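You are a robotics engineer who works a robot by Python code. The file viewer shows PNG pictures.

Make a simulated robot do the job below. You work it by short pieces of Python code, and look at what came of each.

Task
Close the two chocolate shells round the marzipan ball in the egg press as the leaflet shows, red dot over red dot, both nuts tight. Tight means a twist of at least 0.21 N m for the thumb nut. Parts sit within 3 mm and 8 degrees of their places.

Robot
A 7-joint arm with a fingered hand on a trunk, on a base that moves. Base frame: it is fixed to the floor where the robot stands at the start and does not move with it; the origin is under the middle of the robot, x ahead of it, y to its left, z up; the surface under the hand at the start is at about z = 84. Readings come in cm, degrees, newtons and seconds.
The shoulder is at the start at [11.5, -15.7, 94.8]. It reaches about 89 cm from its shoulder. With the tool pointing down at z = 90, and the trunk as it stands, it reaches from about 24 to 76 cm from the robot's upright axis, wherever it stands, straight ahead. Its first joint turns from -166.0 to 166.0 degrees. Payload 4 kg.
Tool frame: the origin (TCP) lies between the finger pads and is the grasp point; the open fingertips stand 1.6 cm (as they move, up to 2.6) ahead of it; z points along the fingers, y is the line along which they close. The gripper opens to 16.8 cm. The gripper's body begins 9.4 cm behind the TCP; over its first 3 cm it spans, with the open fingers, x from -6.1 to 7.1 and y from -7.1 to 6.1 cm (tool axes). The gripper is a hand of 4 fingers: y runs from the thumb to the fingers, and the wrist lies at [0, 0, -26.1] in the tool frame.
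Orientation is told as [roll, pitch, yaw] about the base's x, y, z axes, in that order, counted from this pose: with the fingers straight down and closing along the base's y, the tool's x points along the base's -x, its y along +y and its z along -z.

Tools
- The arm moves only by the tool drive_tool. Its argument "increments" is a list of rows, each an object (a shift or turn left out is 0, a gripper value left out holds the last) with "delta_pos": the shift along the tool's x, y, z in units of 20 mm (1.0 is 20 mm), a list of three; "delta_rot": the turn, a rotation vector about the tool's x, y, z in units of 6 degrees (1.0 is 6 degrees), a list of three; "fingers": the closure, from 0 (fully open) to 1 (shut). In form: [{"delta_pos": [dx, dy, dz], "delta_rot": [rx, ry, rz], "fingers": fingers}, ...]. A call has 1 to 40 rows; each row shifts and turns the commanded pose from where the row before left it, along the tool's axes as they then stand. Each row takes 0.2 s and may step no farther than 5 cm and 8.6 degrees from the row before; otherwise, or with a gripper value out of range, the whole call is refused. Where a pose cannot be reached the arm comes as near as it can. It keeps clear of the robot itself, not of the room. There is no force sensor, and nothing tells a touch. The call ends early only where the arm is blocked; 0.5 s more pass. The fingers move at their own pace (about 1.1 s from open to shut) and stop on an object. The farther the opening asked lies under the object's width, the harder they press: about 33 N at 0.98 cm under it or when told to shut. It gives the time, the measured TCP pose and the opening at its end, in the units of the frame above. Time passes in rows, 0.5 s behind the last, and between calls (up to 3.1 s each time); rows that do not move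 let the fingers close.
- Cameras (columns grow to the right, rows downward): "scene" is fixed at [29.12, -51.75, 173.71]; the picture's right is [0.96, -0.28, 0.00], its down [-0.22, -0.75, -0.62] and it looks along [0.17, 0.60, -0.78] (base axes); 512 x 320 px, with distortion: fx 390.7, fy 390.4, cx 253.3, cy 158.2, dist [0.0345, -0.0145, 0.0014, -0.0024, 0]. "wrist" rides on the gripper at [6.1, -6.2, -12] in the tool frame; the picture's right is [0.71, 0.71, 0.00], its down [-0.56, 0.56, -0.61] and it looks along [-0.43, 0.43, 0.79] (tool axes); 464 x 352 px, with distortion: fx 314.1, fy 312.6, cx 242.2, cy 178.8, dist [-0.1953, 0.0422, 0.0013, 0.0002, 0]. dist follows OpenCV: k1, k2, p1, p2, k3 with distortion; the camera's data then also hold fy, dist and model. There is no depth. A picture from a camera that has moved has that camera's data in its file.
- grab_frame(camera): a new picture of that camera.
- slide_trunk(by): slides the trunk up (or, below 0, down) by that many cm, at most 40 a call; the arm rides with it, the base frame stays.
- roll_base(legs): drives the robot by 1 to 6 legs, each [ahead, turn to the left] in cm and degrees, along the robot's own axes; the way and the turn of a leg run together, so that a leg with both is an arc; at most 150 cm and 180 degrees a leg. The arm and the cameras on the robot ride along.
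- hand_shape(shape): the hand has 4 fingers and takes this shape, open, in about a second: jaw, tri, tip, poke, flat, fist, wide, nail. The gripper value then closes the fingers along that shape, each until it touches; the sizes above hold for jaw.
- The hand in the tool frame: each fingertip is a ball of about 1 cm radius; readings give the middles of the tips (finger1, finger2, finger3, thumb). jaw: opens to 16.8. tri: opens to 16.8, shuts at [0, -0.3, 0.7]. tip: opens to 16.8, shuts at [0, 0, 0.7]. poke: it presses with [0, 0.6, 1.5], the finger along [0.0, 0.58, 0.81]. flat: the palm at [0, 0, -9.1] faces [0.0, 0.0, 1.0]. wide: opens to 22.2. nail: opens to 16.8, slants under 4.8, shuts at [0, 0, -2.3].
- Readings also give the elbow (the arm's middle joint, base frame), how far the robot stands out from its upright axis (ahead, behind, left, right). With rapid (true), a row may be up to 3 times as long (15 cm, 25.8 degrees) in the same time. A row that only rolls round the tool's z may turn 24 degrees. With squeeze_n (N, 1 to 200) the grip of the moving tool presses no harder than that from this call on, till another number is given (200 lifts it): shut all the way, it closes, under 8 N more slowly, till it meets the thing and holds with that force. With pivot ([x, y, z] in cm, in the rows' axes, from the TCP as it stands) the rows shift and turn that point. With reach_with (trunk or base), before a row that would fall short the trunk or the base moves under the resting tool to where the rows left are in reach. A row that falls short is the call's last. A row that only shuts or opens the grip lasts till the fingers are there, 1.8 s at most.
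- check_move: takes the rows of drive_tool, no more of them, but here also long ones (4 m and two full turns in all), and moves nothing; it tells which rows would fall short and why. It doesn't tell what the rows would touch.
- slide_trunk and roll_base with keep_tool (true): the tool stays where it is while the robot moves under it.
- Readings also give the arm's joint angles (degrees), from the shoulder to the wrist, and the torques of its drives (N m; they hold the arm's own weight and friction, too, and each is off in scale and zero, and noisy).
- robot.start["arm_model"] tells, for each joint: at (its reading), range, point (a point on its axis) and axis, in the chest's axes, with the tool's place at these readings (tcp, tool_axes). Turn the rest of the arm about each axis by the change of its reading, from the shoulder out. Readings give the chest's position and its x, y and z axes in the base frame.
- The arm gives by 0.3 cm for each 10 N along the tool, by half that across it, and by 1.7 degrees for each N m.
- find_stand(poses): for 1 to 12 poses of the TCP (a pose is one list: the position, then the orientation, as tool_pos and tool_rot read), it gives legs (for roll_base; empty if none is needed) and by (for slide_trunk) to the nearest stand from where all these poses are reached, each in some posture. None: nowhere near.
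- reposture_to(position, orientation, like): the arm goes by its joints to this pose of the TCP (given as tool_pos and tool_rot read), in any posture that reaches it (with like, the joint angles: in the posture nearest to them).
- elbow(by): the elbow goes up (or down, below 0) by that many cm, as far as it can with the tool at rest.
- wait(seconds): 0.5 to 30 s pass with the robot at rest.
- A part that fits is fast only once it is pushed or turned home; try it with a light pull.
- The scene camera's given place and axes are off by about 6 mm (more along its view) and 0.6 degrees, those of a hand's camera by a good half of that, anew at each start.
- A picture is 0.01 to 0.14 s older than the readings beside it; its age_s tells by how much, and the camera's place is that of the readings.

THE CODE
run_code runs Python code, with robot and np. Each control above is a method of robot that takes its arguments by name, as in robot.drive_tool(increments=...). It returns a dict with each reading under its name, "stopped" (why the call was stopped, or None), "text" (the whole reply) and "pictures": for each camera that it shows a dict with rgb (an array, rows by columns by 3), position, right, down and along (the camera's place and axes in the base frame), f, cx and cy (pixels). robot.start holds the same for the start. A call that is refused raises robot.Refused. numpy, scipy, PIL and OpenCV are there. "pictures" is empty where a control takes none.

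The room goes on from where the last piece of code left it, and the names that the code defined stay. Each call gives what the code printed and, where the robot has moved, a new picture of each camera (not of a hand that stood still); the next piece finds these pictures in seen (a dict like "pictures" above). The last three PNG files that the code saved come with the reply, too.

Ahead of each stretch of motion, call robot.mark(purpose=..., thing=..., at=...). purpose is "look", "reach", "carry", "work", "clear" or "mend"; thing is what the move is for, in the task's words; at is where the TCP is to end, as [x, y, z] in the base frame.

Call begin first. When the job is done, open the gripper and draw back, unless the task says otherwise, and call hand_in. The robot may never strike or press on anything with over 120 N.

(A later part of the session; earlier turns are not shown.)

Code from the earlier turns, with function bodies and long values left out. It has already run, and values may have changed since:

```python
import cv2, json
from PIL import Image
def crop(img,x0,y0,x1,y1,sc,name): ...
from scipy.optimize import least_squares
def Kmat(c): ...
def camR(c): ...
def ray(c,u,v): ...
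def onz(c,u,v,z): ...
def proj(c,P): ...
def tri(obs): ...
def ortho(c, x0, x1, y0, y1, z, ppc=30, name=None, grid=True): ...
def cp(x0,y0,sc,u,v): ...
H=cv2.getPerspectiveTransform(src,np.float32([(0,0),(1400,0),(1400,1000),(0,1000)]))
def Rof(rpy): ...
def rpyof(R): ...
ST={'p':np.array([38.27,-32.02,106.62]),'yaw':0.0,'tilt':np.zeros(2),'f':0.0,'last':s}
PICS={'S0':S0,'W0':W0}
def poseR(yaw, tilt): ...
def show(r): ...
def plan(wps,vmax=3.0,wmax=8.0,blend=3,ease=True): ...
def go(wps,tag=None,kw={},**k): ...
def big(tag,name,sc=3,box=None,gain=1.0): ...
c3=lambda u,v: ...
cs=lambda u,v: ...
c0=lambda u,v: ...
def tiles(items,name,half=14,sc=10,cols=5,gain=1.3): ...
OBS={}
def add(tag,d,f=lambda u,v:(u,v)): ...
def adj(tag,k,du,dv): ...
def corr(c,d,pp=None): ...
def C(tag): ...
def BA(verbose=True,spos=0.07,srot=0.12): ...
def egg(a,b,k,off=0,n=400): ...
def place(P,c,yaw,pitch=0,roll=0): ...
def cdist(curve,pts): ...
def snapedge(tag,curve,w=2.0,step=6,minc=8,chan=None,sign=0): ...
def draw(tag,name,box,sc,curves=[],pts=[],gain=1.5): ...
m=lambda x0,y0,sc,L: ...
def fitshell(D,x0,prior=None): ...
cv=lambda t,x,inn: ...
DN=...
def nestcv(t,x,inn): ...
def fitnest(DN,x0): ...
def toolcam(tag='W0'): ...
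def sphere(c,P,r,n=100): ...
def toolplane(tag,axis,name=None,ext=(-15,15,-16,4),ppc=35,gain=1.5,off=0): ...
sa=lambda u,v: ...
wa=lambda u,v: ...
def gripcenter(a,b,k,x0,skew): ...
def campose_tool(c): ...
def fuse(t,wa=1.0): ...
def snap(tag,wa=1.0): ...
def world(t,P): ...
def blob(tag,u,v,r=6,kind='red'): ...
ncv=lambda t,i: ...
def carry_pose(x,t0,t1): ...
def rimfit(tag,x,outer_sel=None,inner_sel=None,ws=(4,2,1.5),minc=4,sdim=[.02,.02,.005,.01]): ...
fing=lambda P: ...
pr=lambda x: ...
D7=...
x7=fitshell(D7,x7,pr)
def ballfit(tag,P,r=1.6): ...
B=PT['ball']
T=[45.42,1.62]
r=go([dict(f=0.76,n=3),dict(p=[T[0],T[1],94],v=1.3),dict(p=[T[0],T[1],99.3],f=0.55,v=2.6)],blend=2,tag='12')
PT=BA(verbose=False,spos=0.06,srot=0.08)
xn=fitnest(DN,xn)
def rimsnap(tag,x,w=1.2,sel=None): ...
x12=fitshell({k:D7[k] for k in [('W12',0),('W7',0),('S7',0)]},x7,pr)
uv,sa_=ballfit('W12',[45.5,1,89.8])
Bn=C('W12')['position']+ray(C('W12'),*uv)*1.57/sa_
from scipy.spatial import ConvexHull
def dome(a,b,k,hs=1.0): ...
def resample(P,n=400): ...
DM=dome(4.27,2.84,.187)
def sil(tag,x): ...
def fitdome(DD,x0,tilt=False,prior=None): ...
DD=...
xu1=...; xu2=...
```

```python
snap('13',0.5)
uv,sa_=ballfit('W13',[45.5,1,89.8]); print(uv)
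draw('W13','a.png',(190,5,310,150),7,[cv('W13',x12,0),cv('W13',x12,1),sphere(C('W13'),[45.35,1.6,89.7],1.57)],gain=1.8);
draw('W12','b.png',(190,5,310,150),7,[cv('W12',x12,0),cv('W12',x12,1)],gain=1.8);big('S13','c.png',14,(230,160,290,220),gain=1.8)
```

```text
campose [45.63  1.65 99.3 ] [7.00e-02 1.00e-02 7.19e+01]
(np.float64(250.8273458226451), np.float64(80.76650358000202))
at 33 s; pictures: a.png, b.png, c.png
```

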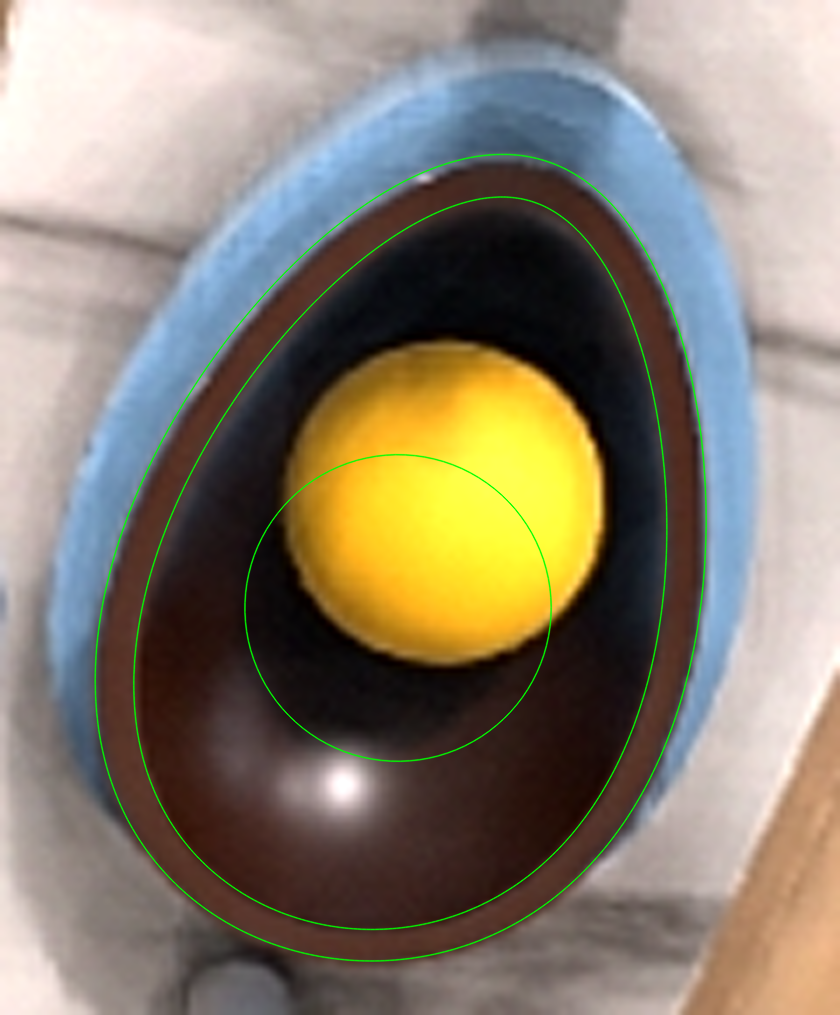

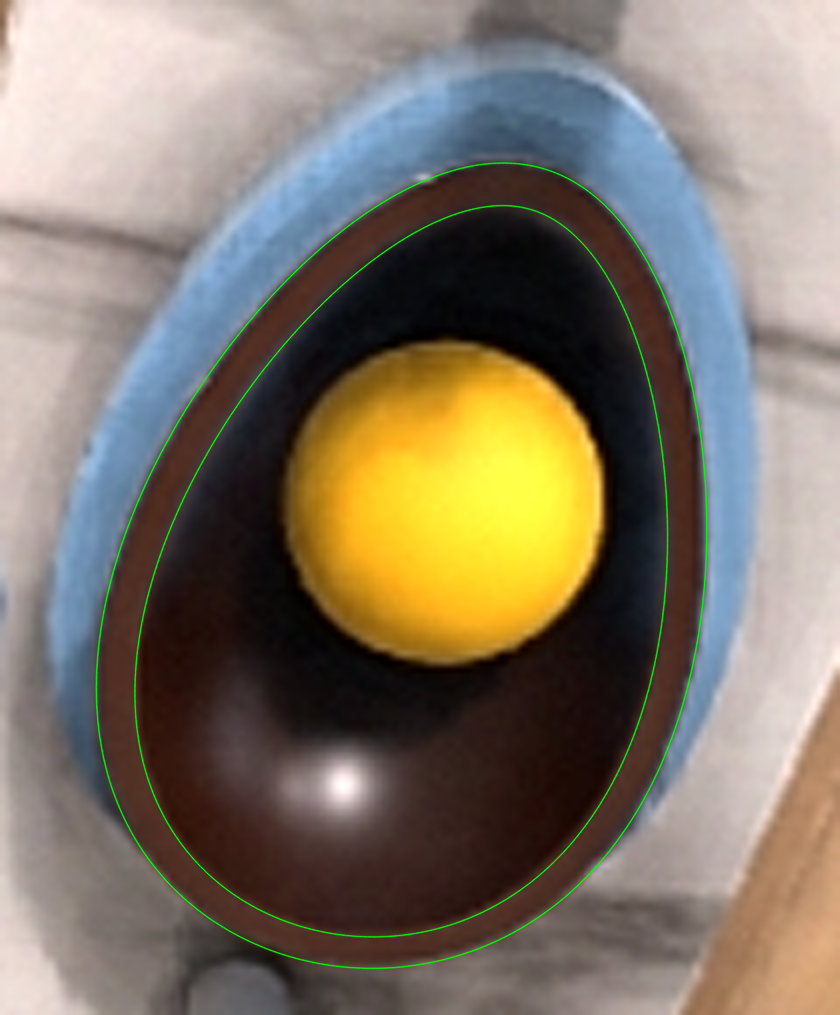

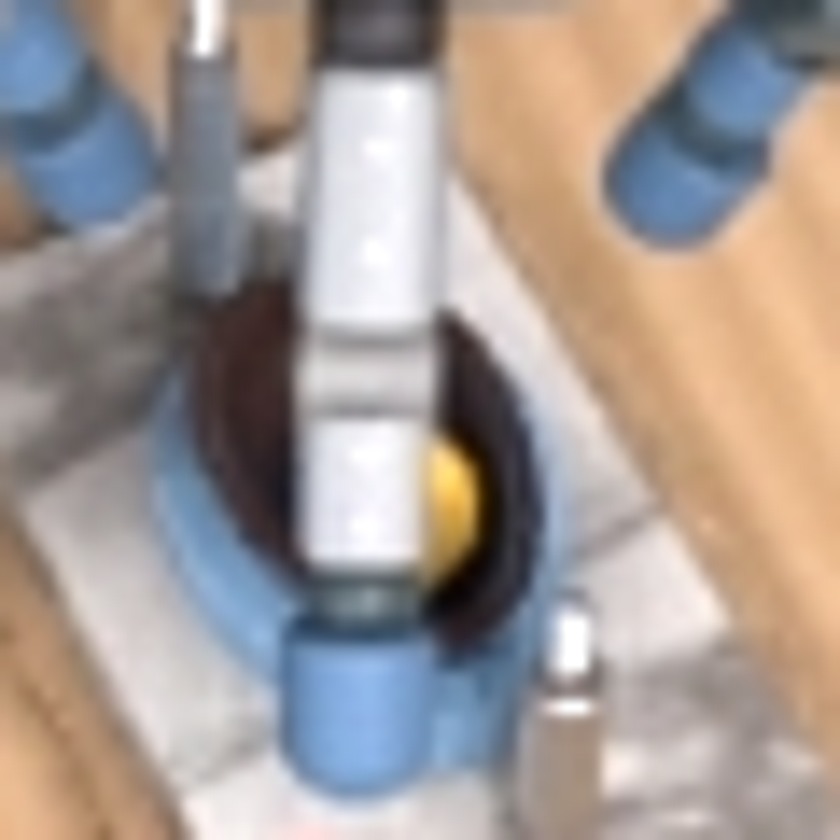

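```python
r=robot.wait(seconds=1.0); ST['last']=r; show(r); snap('13',0.5)
def ballpos(tag,guess):
    im=np.asarray(PICS[tag]['rgb']).astype(float); M=((im[...,0]-im[...,2])>70)&(im[...,2]<0.35*im[...,0])
    u,v=proj(C(tag),guess)[0]; Y,X=np.nonzero(M); k=(X-u)**2+(Y-v)**2<45**2
    P=onz(C(tag),X[k].mean(),Y[k].mean(),guess[2]); uv,sa_=ballfit(tag,P)
    return uv,C(tag)['position']+ray(C(tag),*uv)*1.57/sa_,onz(C(tag),*uv,guess[2])
print(ballpos('W13',[45.5,1,89.8]))
draw('W13','a.png',(190,5,310,150),7,[cv('W13',x12,0),cv('W13',x12,1),sphere(C('W13'),[45.35,1.6,89.7],1.57)],gain=1.8);
```

```text
stopped: None | t 34.4 pos [45.54, 1.59, 99.15] rot [0.0, -0.1, 71.9] gap 7.61
 tips [[12.36, -0.04, -1.18], [-0.02, 4.64, 0.71], [-12.35, 0.0, -1.2], [-0.03, -4.84, 0.61]]
 q [100.5, -117.7, 37.4, 52.7, -36.6, 89.8, -108.1] 
 tq [0.0, 0.44, -14.83, -6.18, -0.03, -0.04, -0.02] elbow [20.87, -10.76, 121.42] trunk [-51.2, 7.8]
 campose [45.61  1.66 99.29] [5.00e-02 3.00e-02 7.19e+01]
((np.float64(252.6825290459441), np.float64(76.33020300070537)), array([45.53940056,  0.26945918, 90.07790817]), array([45.4867174 ,  0.35058849, 89.8       ]))
at 34 s; pictures: scene, wrist, a.png
```

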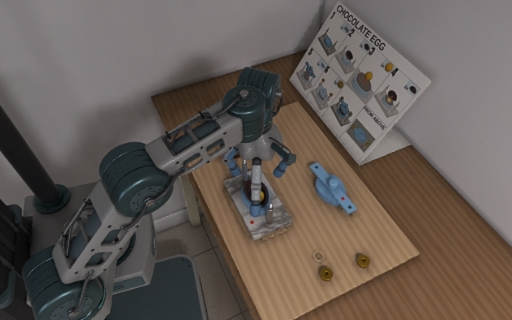

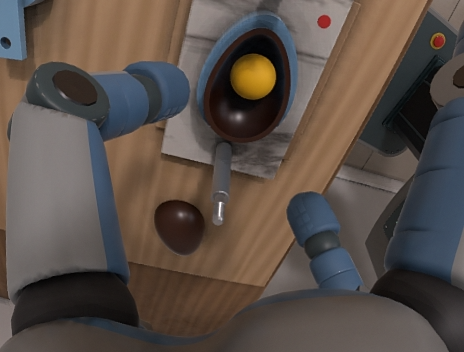

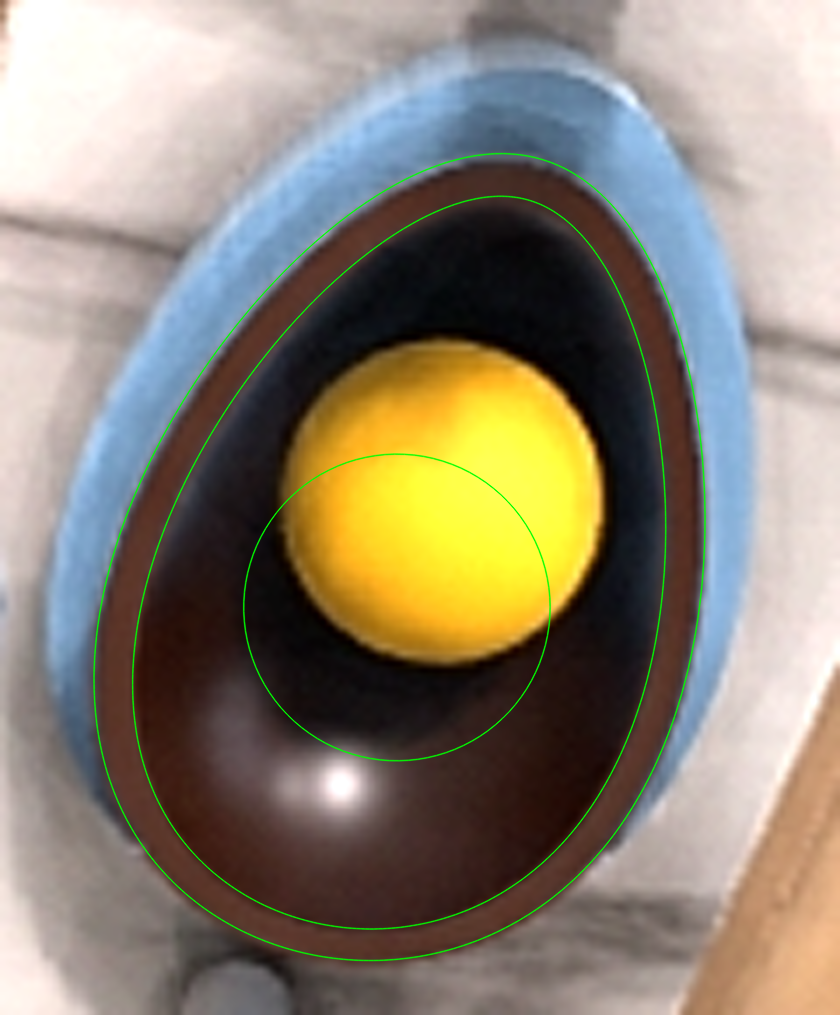

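```python
tags=[t for t in PICS if t[0]=='S']
stack=np.stack([np.asarray(PICS[t]['rgb']).astype(np.float32) for t in tags if t not in('S2','S3','S4')]); med=stack.mean(0); print(len(stack))
H2=np.array([[2,0,-1340],[0,2,-180],[0,0,1.]])@H
im=cv2.warpPerspective(med,H2,(1440,940),flags=cv2.INTER_LANCZOS4)
im=cv2.addWeighted(im,1.8,cv2.GaussianBlur(im,(0,0),16),-0.8,0)
im=np.clip(im*1.5,0,255).astype(np.uint8)
for x in range(0,1440,50): cv2.line(im,(x,925),(x,940),(0,255,0),1); cv2.putText(im,str(x),(x,920),0,.35,(0,90,0),1)
Image.fromarray(im).save('a.png')
crop(np.clip(med*1.6,0,255),345,55,410,120,16,'b.png')
```

```text
11
at 34 s; pictures: a.png, b.png
```

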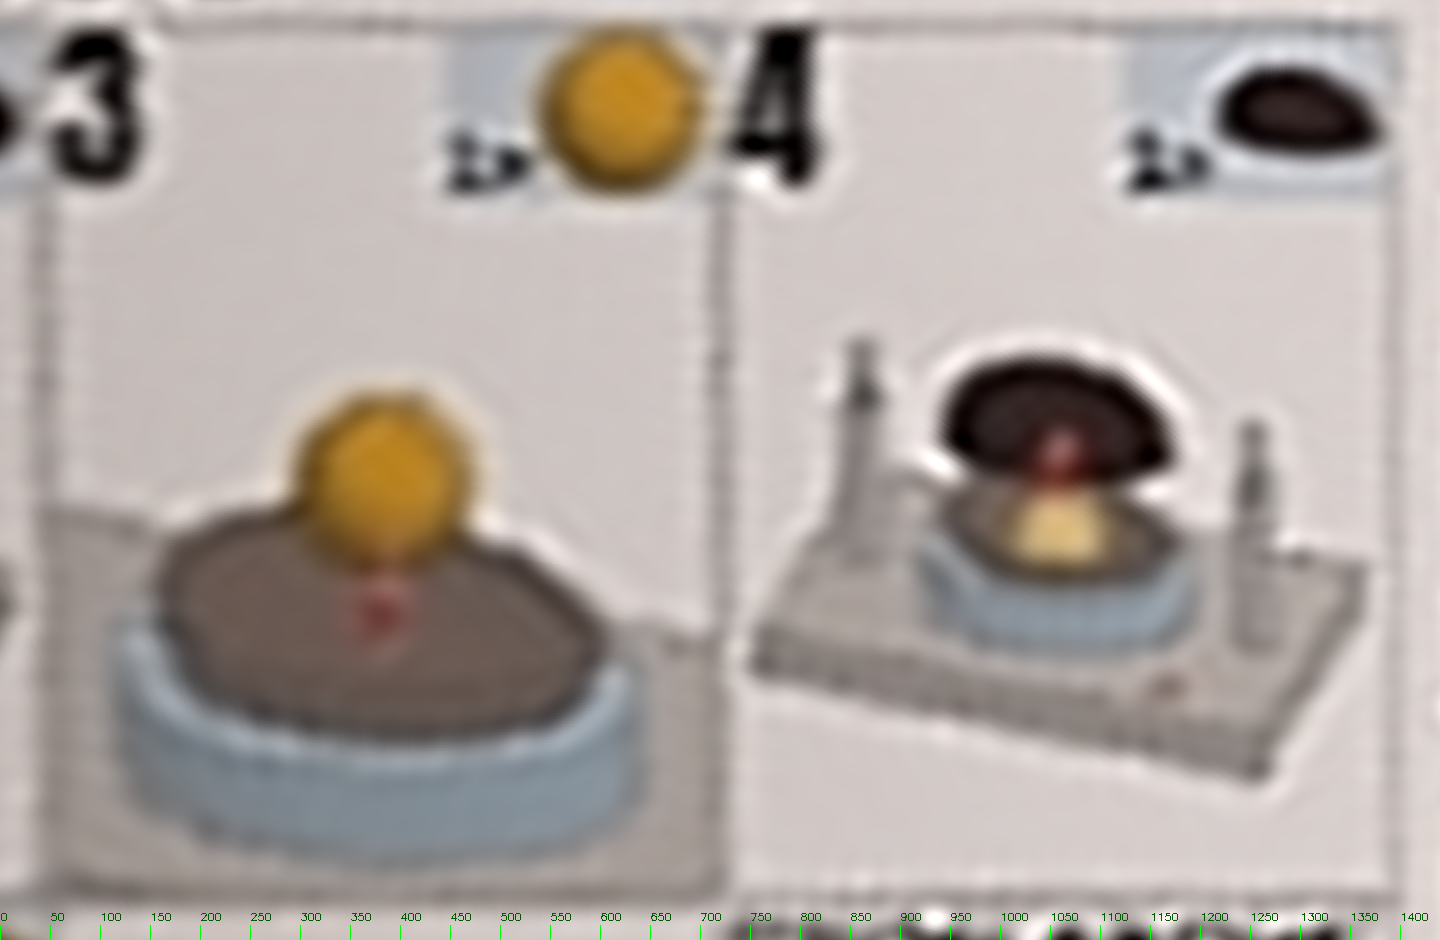

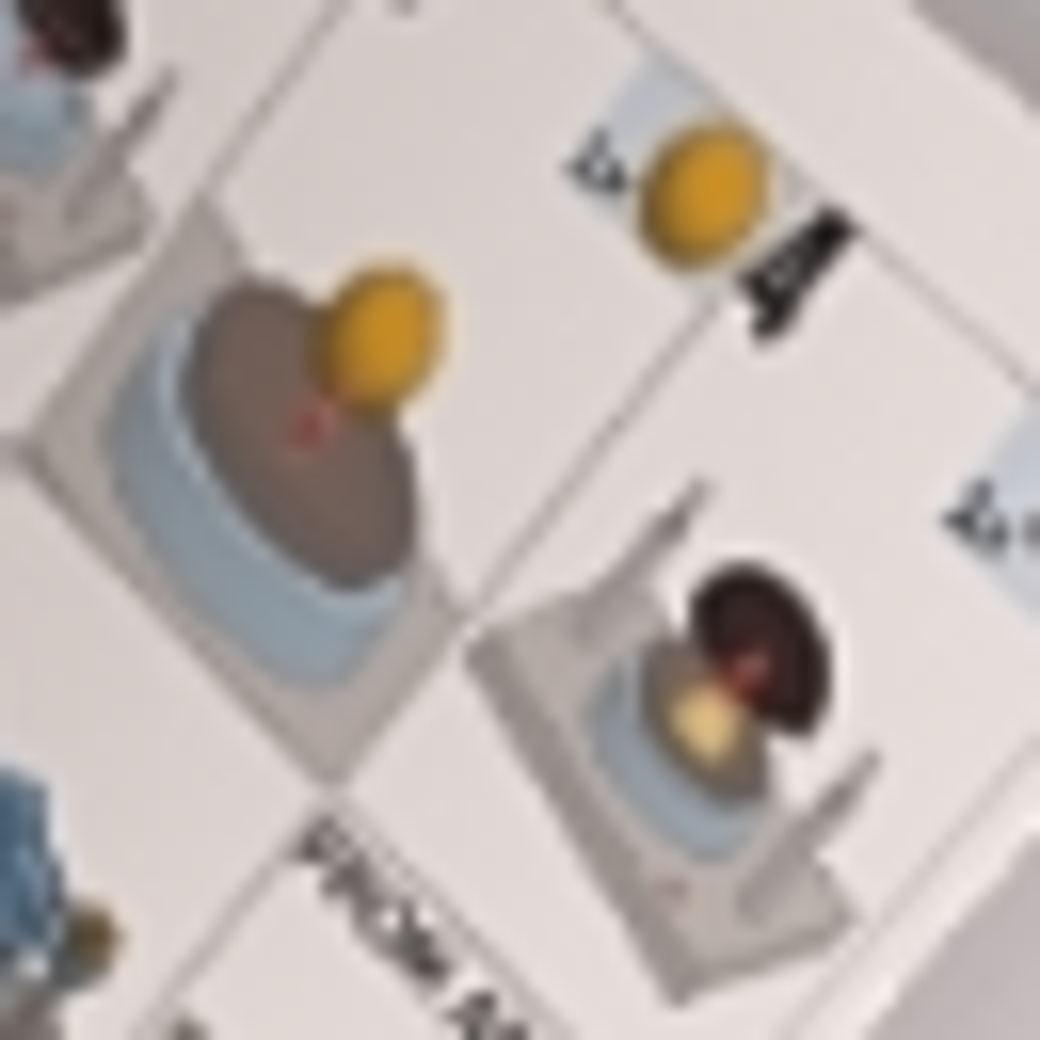

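```python
dv=np.array([np.cos(np.radians(93)),np.sin(np.radians(93))])
P0=np.array([45.50,0.29])-0.3*dv
robot.mark(purpose='mend',thing='marzipan ball',at=[P0[0],P0[1],93.0])
r=go([dict(p=[P0[0],P0[1],96.5],yaw=85,f=0.9,n=3),dict(p=[P0[0],P0[1],93.9],f=0.97,v=1.0)],blend=2,tag='14')
print(ballpos('W14',[45.5,0.3,89.9]))
draw('W14','a.png',(130,30,350,250),5,[cv('W14',x12,0),cv('W14',x12,1),sphere(C('W14'),[45.52,0.28,89.9],1.57)]+[sphere(toolcam(),p,.9) for p in r['fingertips']],gain=1.8);
draw('S14','b.png',(230,160,290,220),14,[cv('S14',x12,0),sphere(C('S14'),[45.52,0.28,89.9],1.57)],gain=1.8);
draw('S13','c.png',(230,160,290,220),14,[cv('S13',x12,0),sphere(C('S13'),[45.52,0.28,89.9],1.57)],gain=1.8);
```

```text
rows 7 aim [ 4.552e+01 -1.000e-02  9.390e+01  8.500e+01  0.000e+00  0.000e+00
  9.700e-01]
stopped: None | t 36.3 pos [45.61, -0.17, 94.0] rot [0.0, 0.0, 84.8] gap 1.23
 tips [[11.82, 0.03, -0.88], [-0.01, 1.1, 0.55], [-11.88, 0.0, -0.86], [0.05, -1.28, 0.5]]
 q [115.6, -126.4, 52.0, 37.9, -51.7, 90.0, -112.3] 
 tq [0.19, 0.5, -16.65, -5.65, -0.01, -0.06, 0.01] elbow [21.38, -10.81, 116.58] trunk [-51.2, 7.8]
 campose [ 4.551e+01 -6.000e-02  9.401e+01] [-2.200e-01  2.000e-02  8.483e+01]
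((np.float64(241.7507931180484), np.float64(130.86604276483132)), array([45.42919471,  0.28971596, 89.80433616]), array([45.46290763,  0.2493972 , 89.9       ]))
at 37 s; pictures: scene, wrist, a.png, b.png, c.png
```

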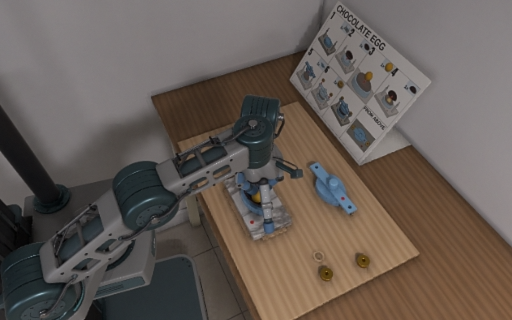

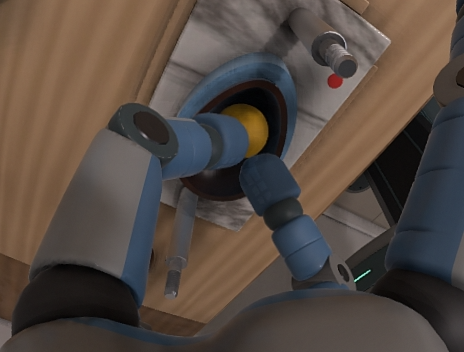

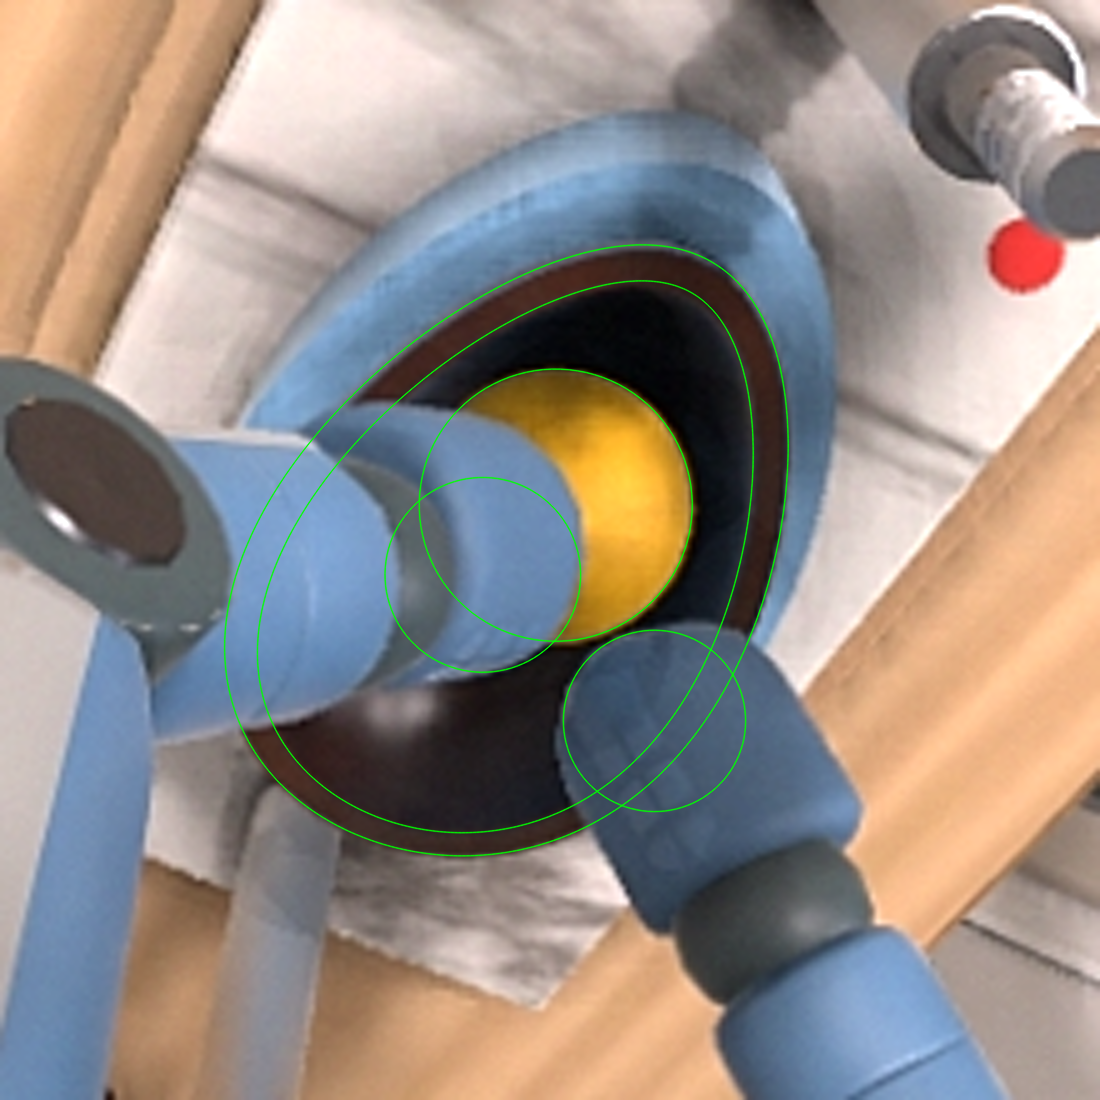

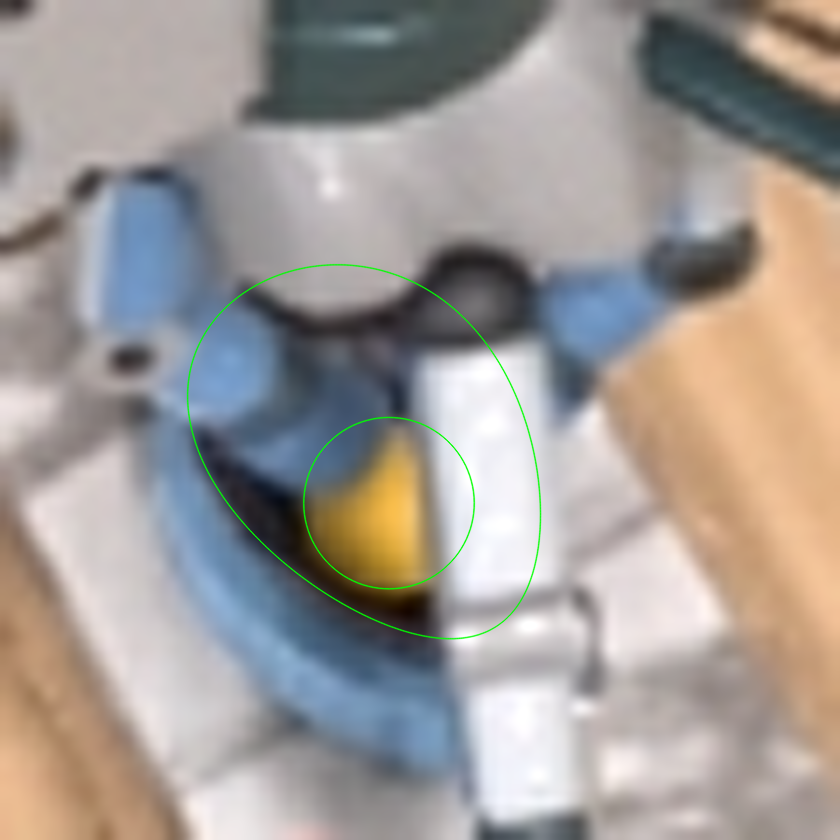

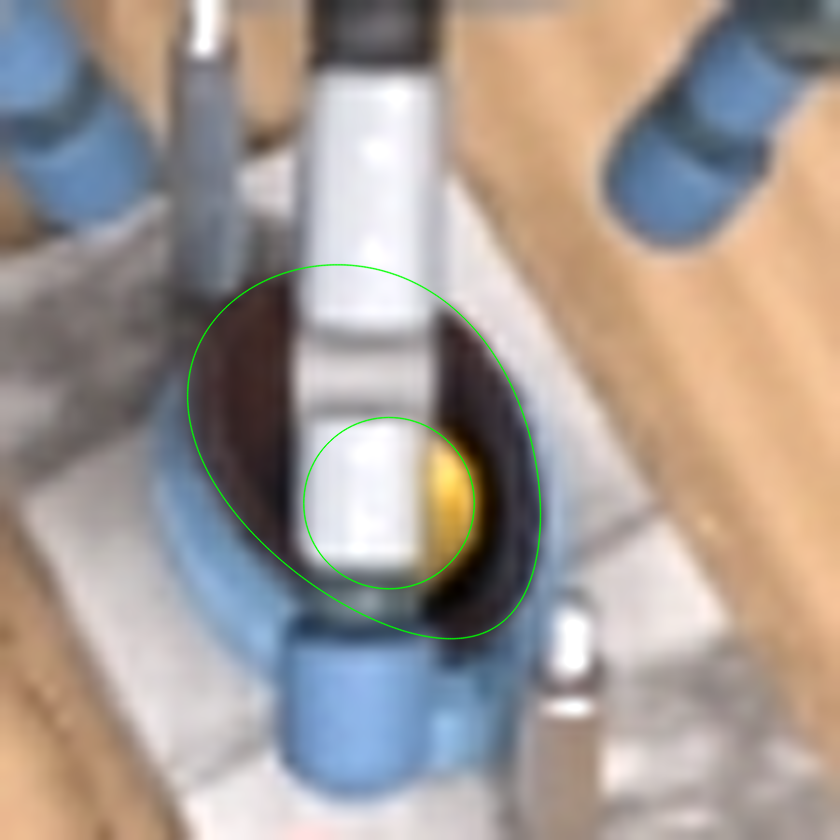

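```python
r=go([dict(p=[45.46,0.04,92.5],v=0.5)],blend=2,tag='15')
print(ballpos('W15',[45.5,0.3,89.85]))
draw('W15','a.png',(130,30,350,250),5,[cv('W15',x12,0),cv('W15',x12,1),sphere(C('W15'),[45.48,0.30,89.83],1.57)]+[sphere(toolcam(),p,.9) for p in r['fingertips']],gain=1.8);
```

```text
rows 4 aim [4.546e+01 4.000e-02 9.250e+01 8.500e+01 0.000e+00 0.000e+00 9.700e-01]
stopped: None | t 38.2 pos [45.56, 0.09, 92.68] rot [-0.1, 0.0, 84.8] gap 0.74
 tips [[11.08, -0.01, -0.25], [-0.03, 0.86, 0.42], [-11.49, 0.02, -0.69], [-0.1, -0.91, 0.49]]
 q [118.3, -128.5, 55.2, 34.7, -53.4, 90.0, -111.1] 
 tq [-0.59, 0.77, -14.7, -4.71, 0.07, -0.18, 0.0] elbow [21.2, -10.35, 115.04] trunk [-51.2, 7.8]
 campose [ 4.556e+01 -1.000e-02  9.271e+01] [-2.300e-01 -4.000e-02  8.476e+01]
code24:7: RuntimeWarning: invalid value encountered in sqrt
  d=n/np.linalg.norm(n); sa_=np.sqrt(1-1/np.linalg.norm(n)**2)
((np.float64(236.66439039256363), np.float64(109.4531947860113)), array([nan, nan, nan]), array([46.8963057 , -0.96848994, 89.85      ]))
at 38 s; pictures: scene, wrist, a.png
```

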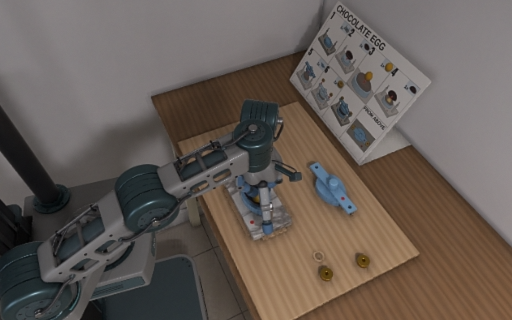

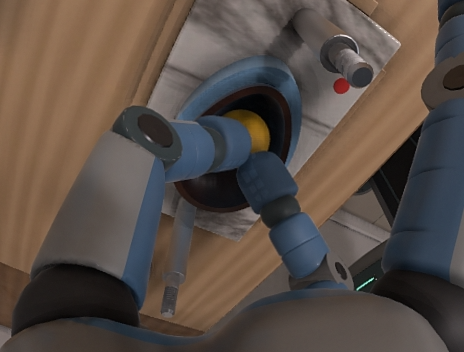

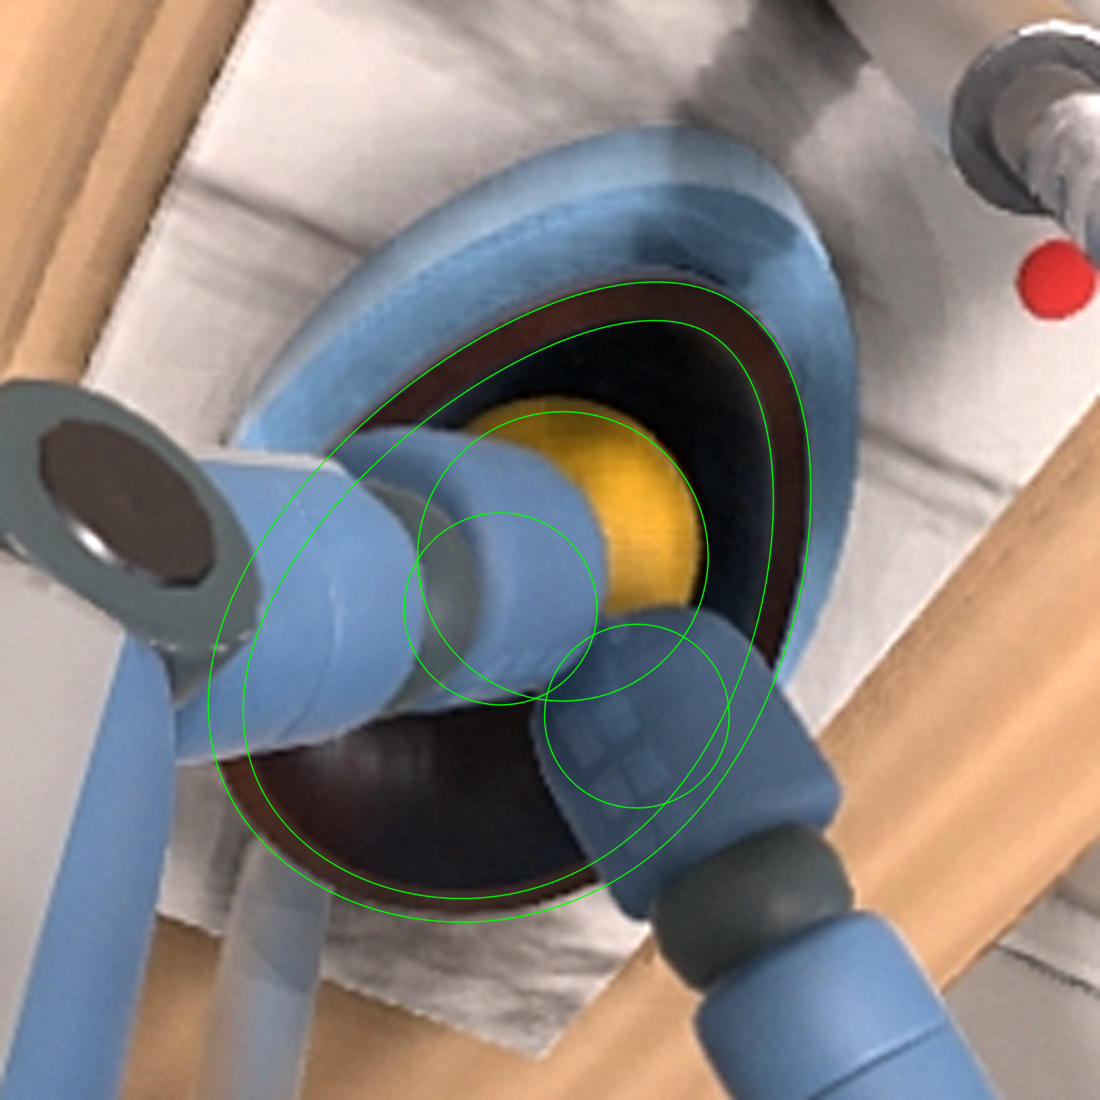

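```python
P1=np.array([45.46,0.04])+1.22*np.array([np.cos(np.radians(95)),np.sin(np.radians(95))])
robot.mark(purpose='mend',thing='marzipan ball',at=[P1[0],P1[1],92.5])
r=go([dict(p=[P1[0],P1[1],92.5],v=0.3)],blend=2,tag='16')
draw('W16','a.png',(130,30,350,250),5,[cv('W16',x12,0),cv('W16',x12,1),sphere(C('W16'),[45.45,0.9,89.8],1.57)],gain=1.8);
```

```text
rows 6 aim [45.35  1.26 92.5  85.    0.    0.    0.97]
stopped: None | t 39.9 pos [45.37, 1.14, 92.74] rot [-0.3, 0.0, 84.7] gap 0.73
 tips [[10.76, 0.0, 0.02], [-0.02, 0.79, 0.49], [-10.65, 0.01, 0.09], [-0.01, -0.99, 0.41]]
 q [117.8, -129.6, 55.4, 34.1, -53.1, 90.1, -109.9] 
 tq [0.39, -0.01, -12.85, -3.98, -0.19, 0.08, 0.02] elbow [21.34, -9.87, 115.06] trunk [-51.2, 7.8]
 campose [45.34  1.26 92.74] [-3.200e-01  5.000e-02  8.471e+01]
at 40 s; pictures: scene, wrist, a.png
```

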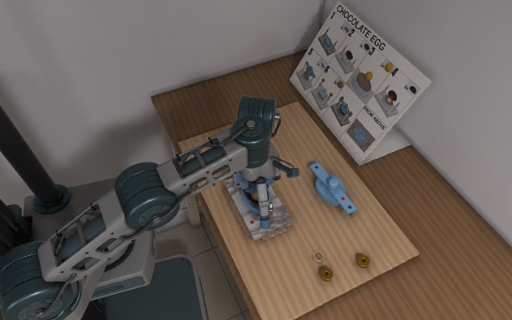

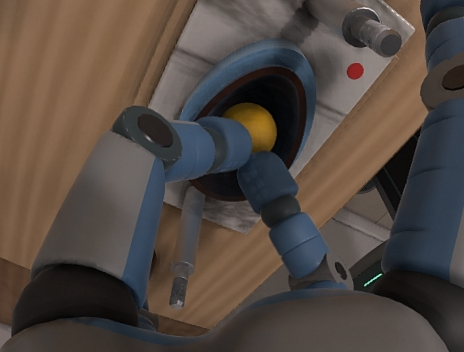

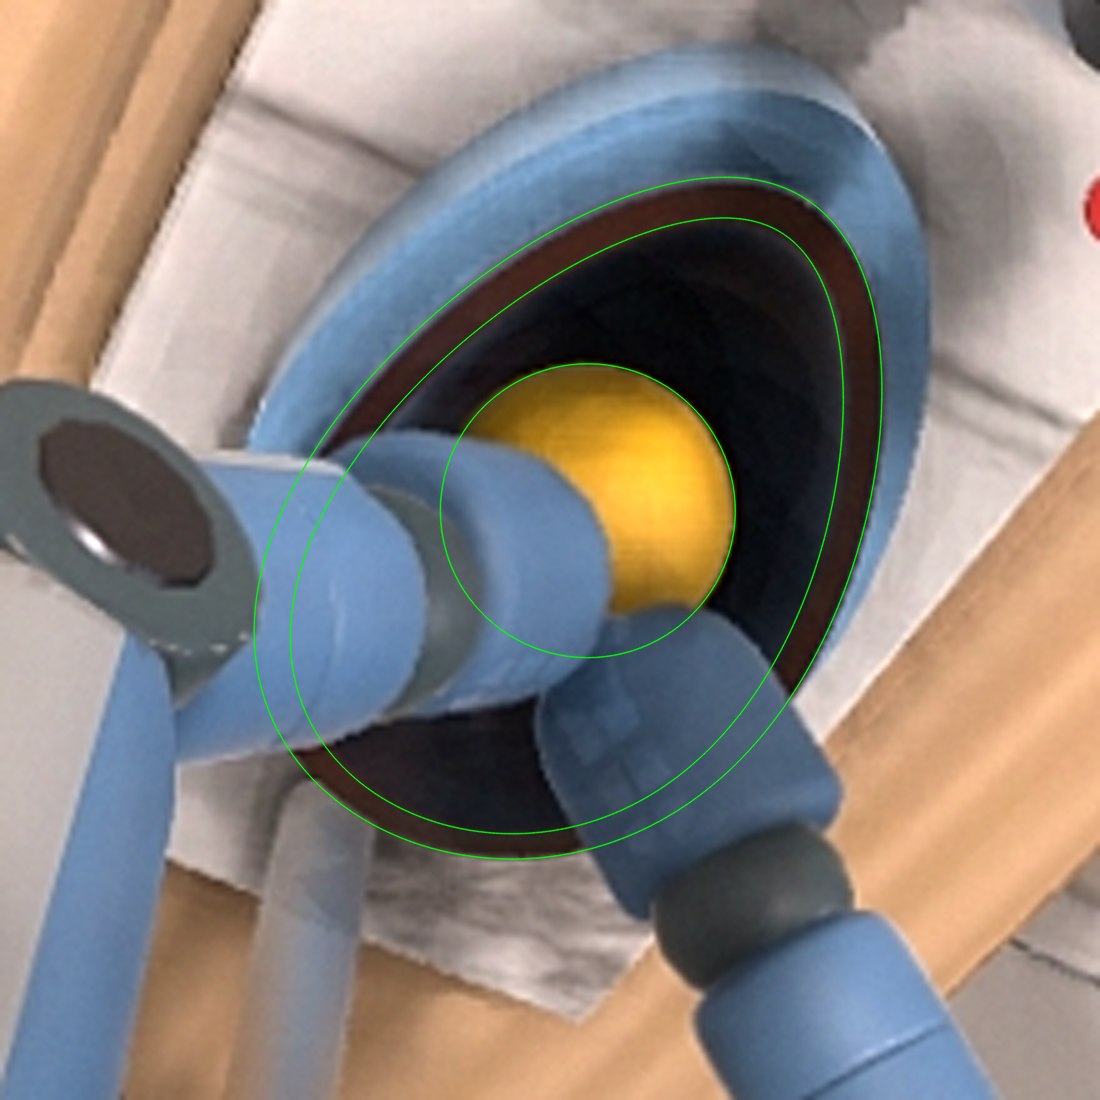

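```python
robot.mark(purpose='clear',thing='marzipan ball',at=[P1[0],P1[1],99.3])
r=go([dict(p=[P1[0],P1[1],93.1],v=0.3),dict(p=[P1[0],P1[1],95],v=1.5),dict(p=[P1[0],P1[1]+.3,99.3],yaw=74,f=0.55,v=2.2)],blend=2,tag='17')
print(ballpos('W17',[45.5,0.6,89.83]))
draw('W17','a.png',(190,5,310,150),7,[cv('W17',x12,0),cv('W17',x12,1),sphere(C('W17'),[45.45,0.9,89.8],1.57)],gain=1.8);
```

```text
rows 7 aim [45.35  1.56 99.3  74.    0.    0.    0.55]
stopped: None | t 41.8 pos [45.56, 1.57, 99.14] rot [0.0, -0.4, 74.1] gap 7.44
 tips [[12.38, -0.05, -1.18], [0.09, 4.79, 0.68], [-12.33, -0.06, -1.19], [-0.01, -4.64, 0.72]]
 q [100.1, -116.8, 37.3, 52.6, -40.8, 89.7, -106.7] 
 tq [0.61, -0.01, -14.3, -6.3, -0.14, 0.02, -0.05] elbow [21.23, -11.05, 121.57] trunk [-51.2, 7.8]
 campose [45.43  1.43 99.07] [-7.000e-02 -2.000e-01  7.399e+01]
((np.float64(251.06568137008037), np.float64(73.80287299955985)), array([45.67845854,  0.10801939, 89.92648852]), array([45.66014402,  0.13528629, 89.83      ]))
at 42 s; pictures: scene, wrist, a.png
```

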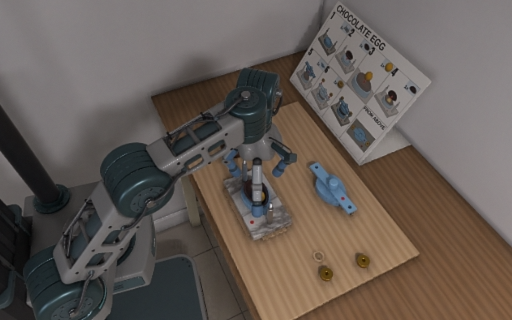

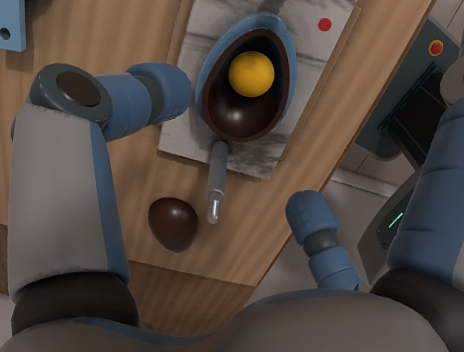

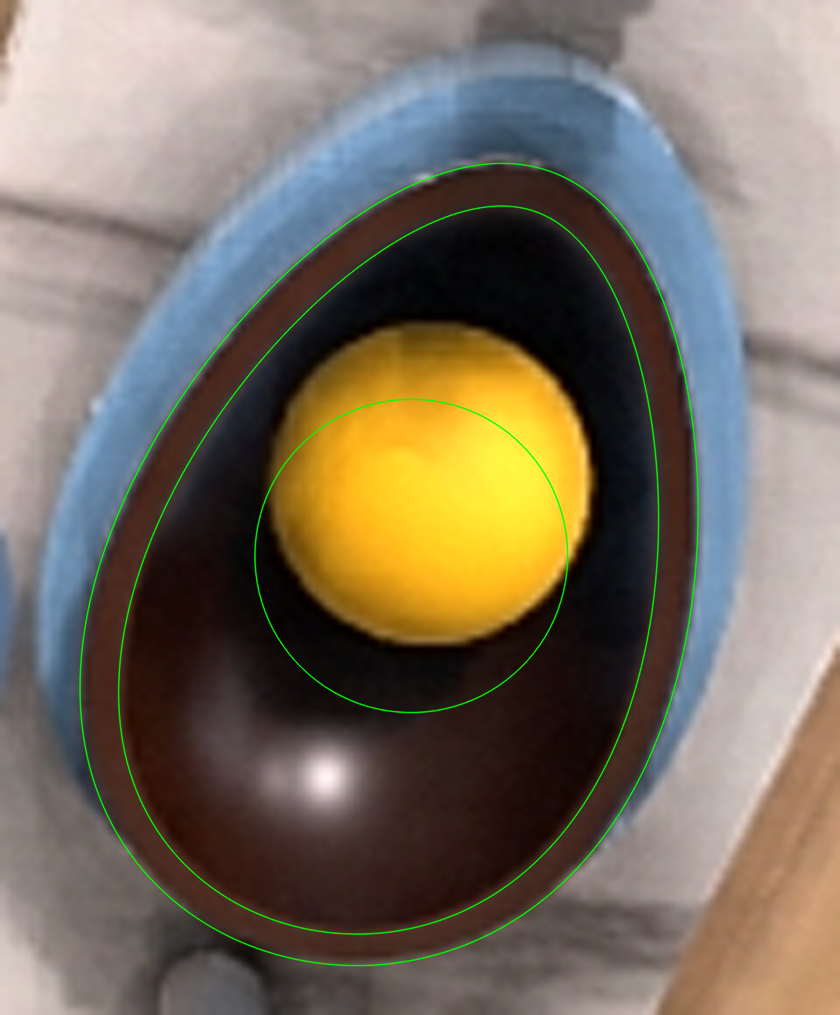

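```python
E=egg(4.27,2.84,.187,0.95,2000); E=E[E[:,1]>1.07]; wy=np.sqrt(E[:,1]**2-1.07**2)
for x0 in(-.2,-.3,-.35,-.4):
    o=np.abs(np.abs(E[:,0]-x0)-wy); a_=E[:,0]>x0
    print(x0,wy[a_][o[a_].argmin()]*1.414,wy[~a_][o[~a_].argmin()]*1.414)
U=place(np.array([[-0.33,0,0]]),xu1[:3],xu1[3])[0]; print(U)
rows,X=plan([dict(p=[U[0],U[1],99],yaw=76.2),dict(p=[U[0],U[1],86.9]),dict(p=[U[0],U[1],99]),dict(p=[45.4,1.3,99],yaw=-123),dict(p=[45.4,1.3,92])],blend=1,vmax=10,wmax=20)
print(robot.check_move(increments=rows)['text'])
robot.mark(purpose='reach',thing='upper chocolate shell',at=[U[0],U[1],86.9])
r=robot.hand_shape(shape='jaw'); ST['f']=0.0; show(r)
r=go([dict(p=[44.2,18.3,99.0],yaw=76.2,f=0.33),dict(p=[U[0],U[1],96],f=0.42,v=2.5),dict(p=[U[0],U[1],91.5],f=0.45,v=2.0)],tag='18')
draw('W18','a.png',(0,0,464,352),3,[sil('W18',xu1)]+[sphere(toolcam(),p,1.0) for p in r['fingertips']]);big('S18','b.png',6,(190,90,360,250),gain=1.3)
```

```text
-0.2 4.019352716261455 4.328099836384029
-0.3 4.074680686983042 4.273159089833726
-0.35 4.092881299501563 4.239354214099176
-0.4 4.119954371242144 4.216466990540323
[43.92647667 21.26637963 85.13252699]
every row is in reach
fingertips at the last pose, as now bent (base frame): [[52.2, 11.6, 93.1], [49.4, -1.3, 91.2], [38.7, -9.1, 93.1], [41.5, 3.8, 91.2]]
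stopped: None | t 42.7 pos [45.55, 1.57, 99.14] rot [0.0, -0.3, 74.1] gap 16.69
 tips [[9.45, 0.04, 0.6], [-0.05, 9.18, 0.75], [-9.57, 0.04, 0.61], [-0.01, -9.26, 0.68]]
 q [100.3, -116.9, 37.4, 52.5, -40.9, 89.8, -106.7] 
 tq [0.06, 0.3, -14.66, -6.15, -0.05, -0.04, -0.02] elbow [21.23, -11.05, 121.57] trunk [-51.2, 7.8]
rows 12 aim [43.93 21.27 91.5  76.2   0.    0.    0.45]
stopped: None | t 45.7 pos [43.99, 21.22, 91.41] rot [0.2, 0.0, 76.0] gap 9.13
 tips [[5.57, -0.02, 0.62], [0.0, 5.48, 0.72], [-5.52, 0.05, 0.68], [-0.03, -5.54, 0.67]]
 q [82.0, -124.7, 56.6, 33.6, -26.7, 89.8, -96.7] 
 tq [-0.07, 0.48, -17.35, -6.27, -0.04, -0.1, -0.01] elbow [25.82, -0.39, 113.96] trunk [-51.2, 7.8]
 campose [44.05 21.12 91.36] [7.00e-02 1.10e-01 7.61e+01]
at 46 s; pictures: scene, wrist, a.png, b.png
```

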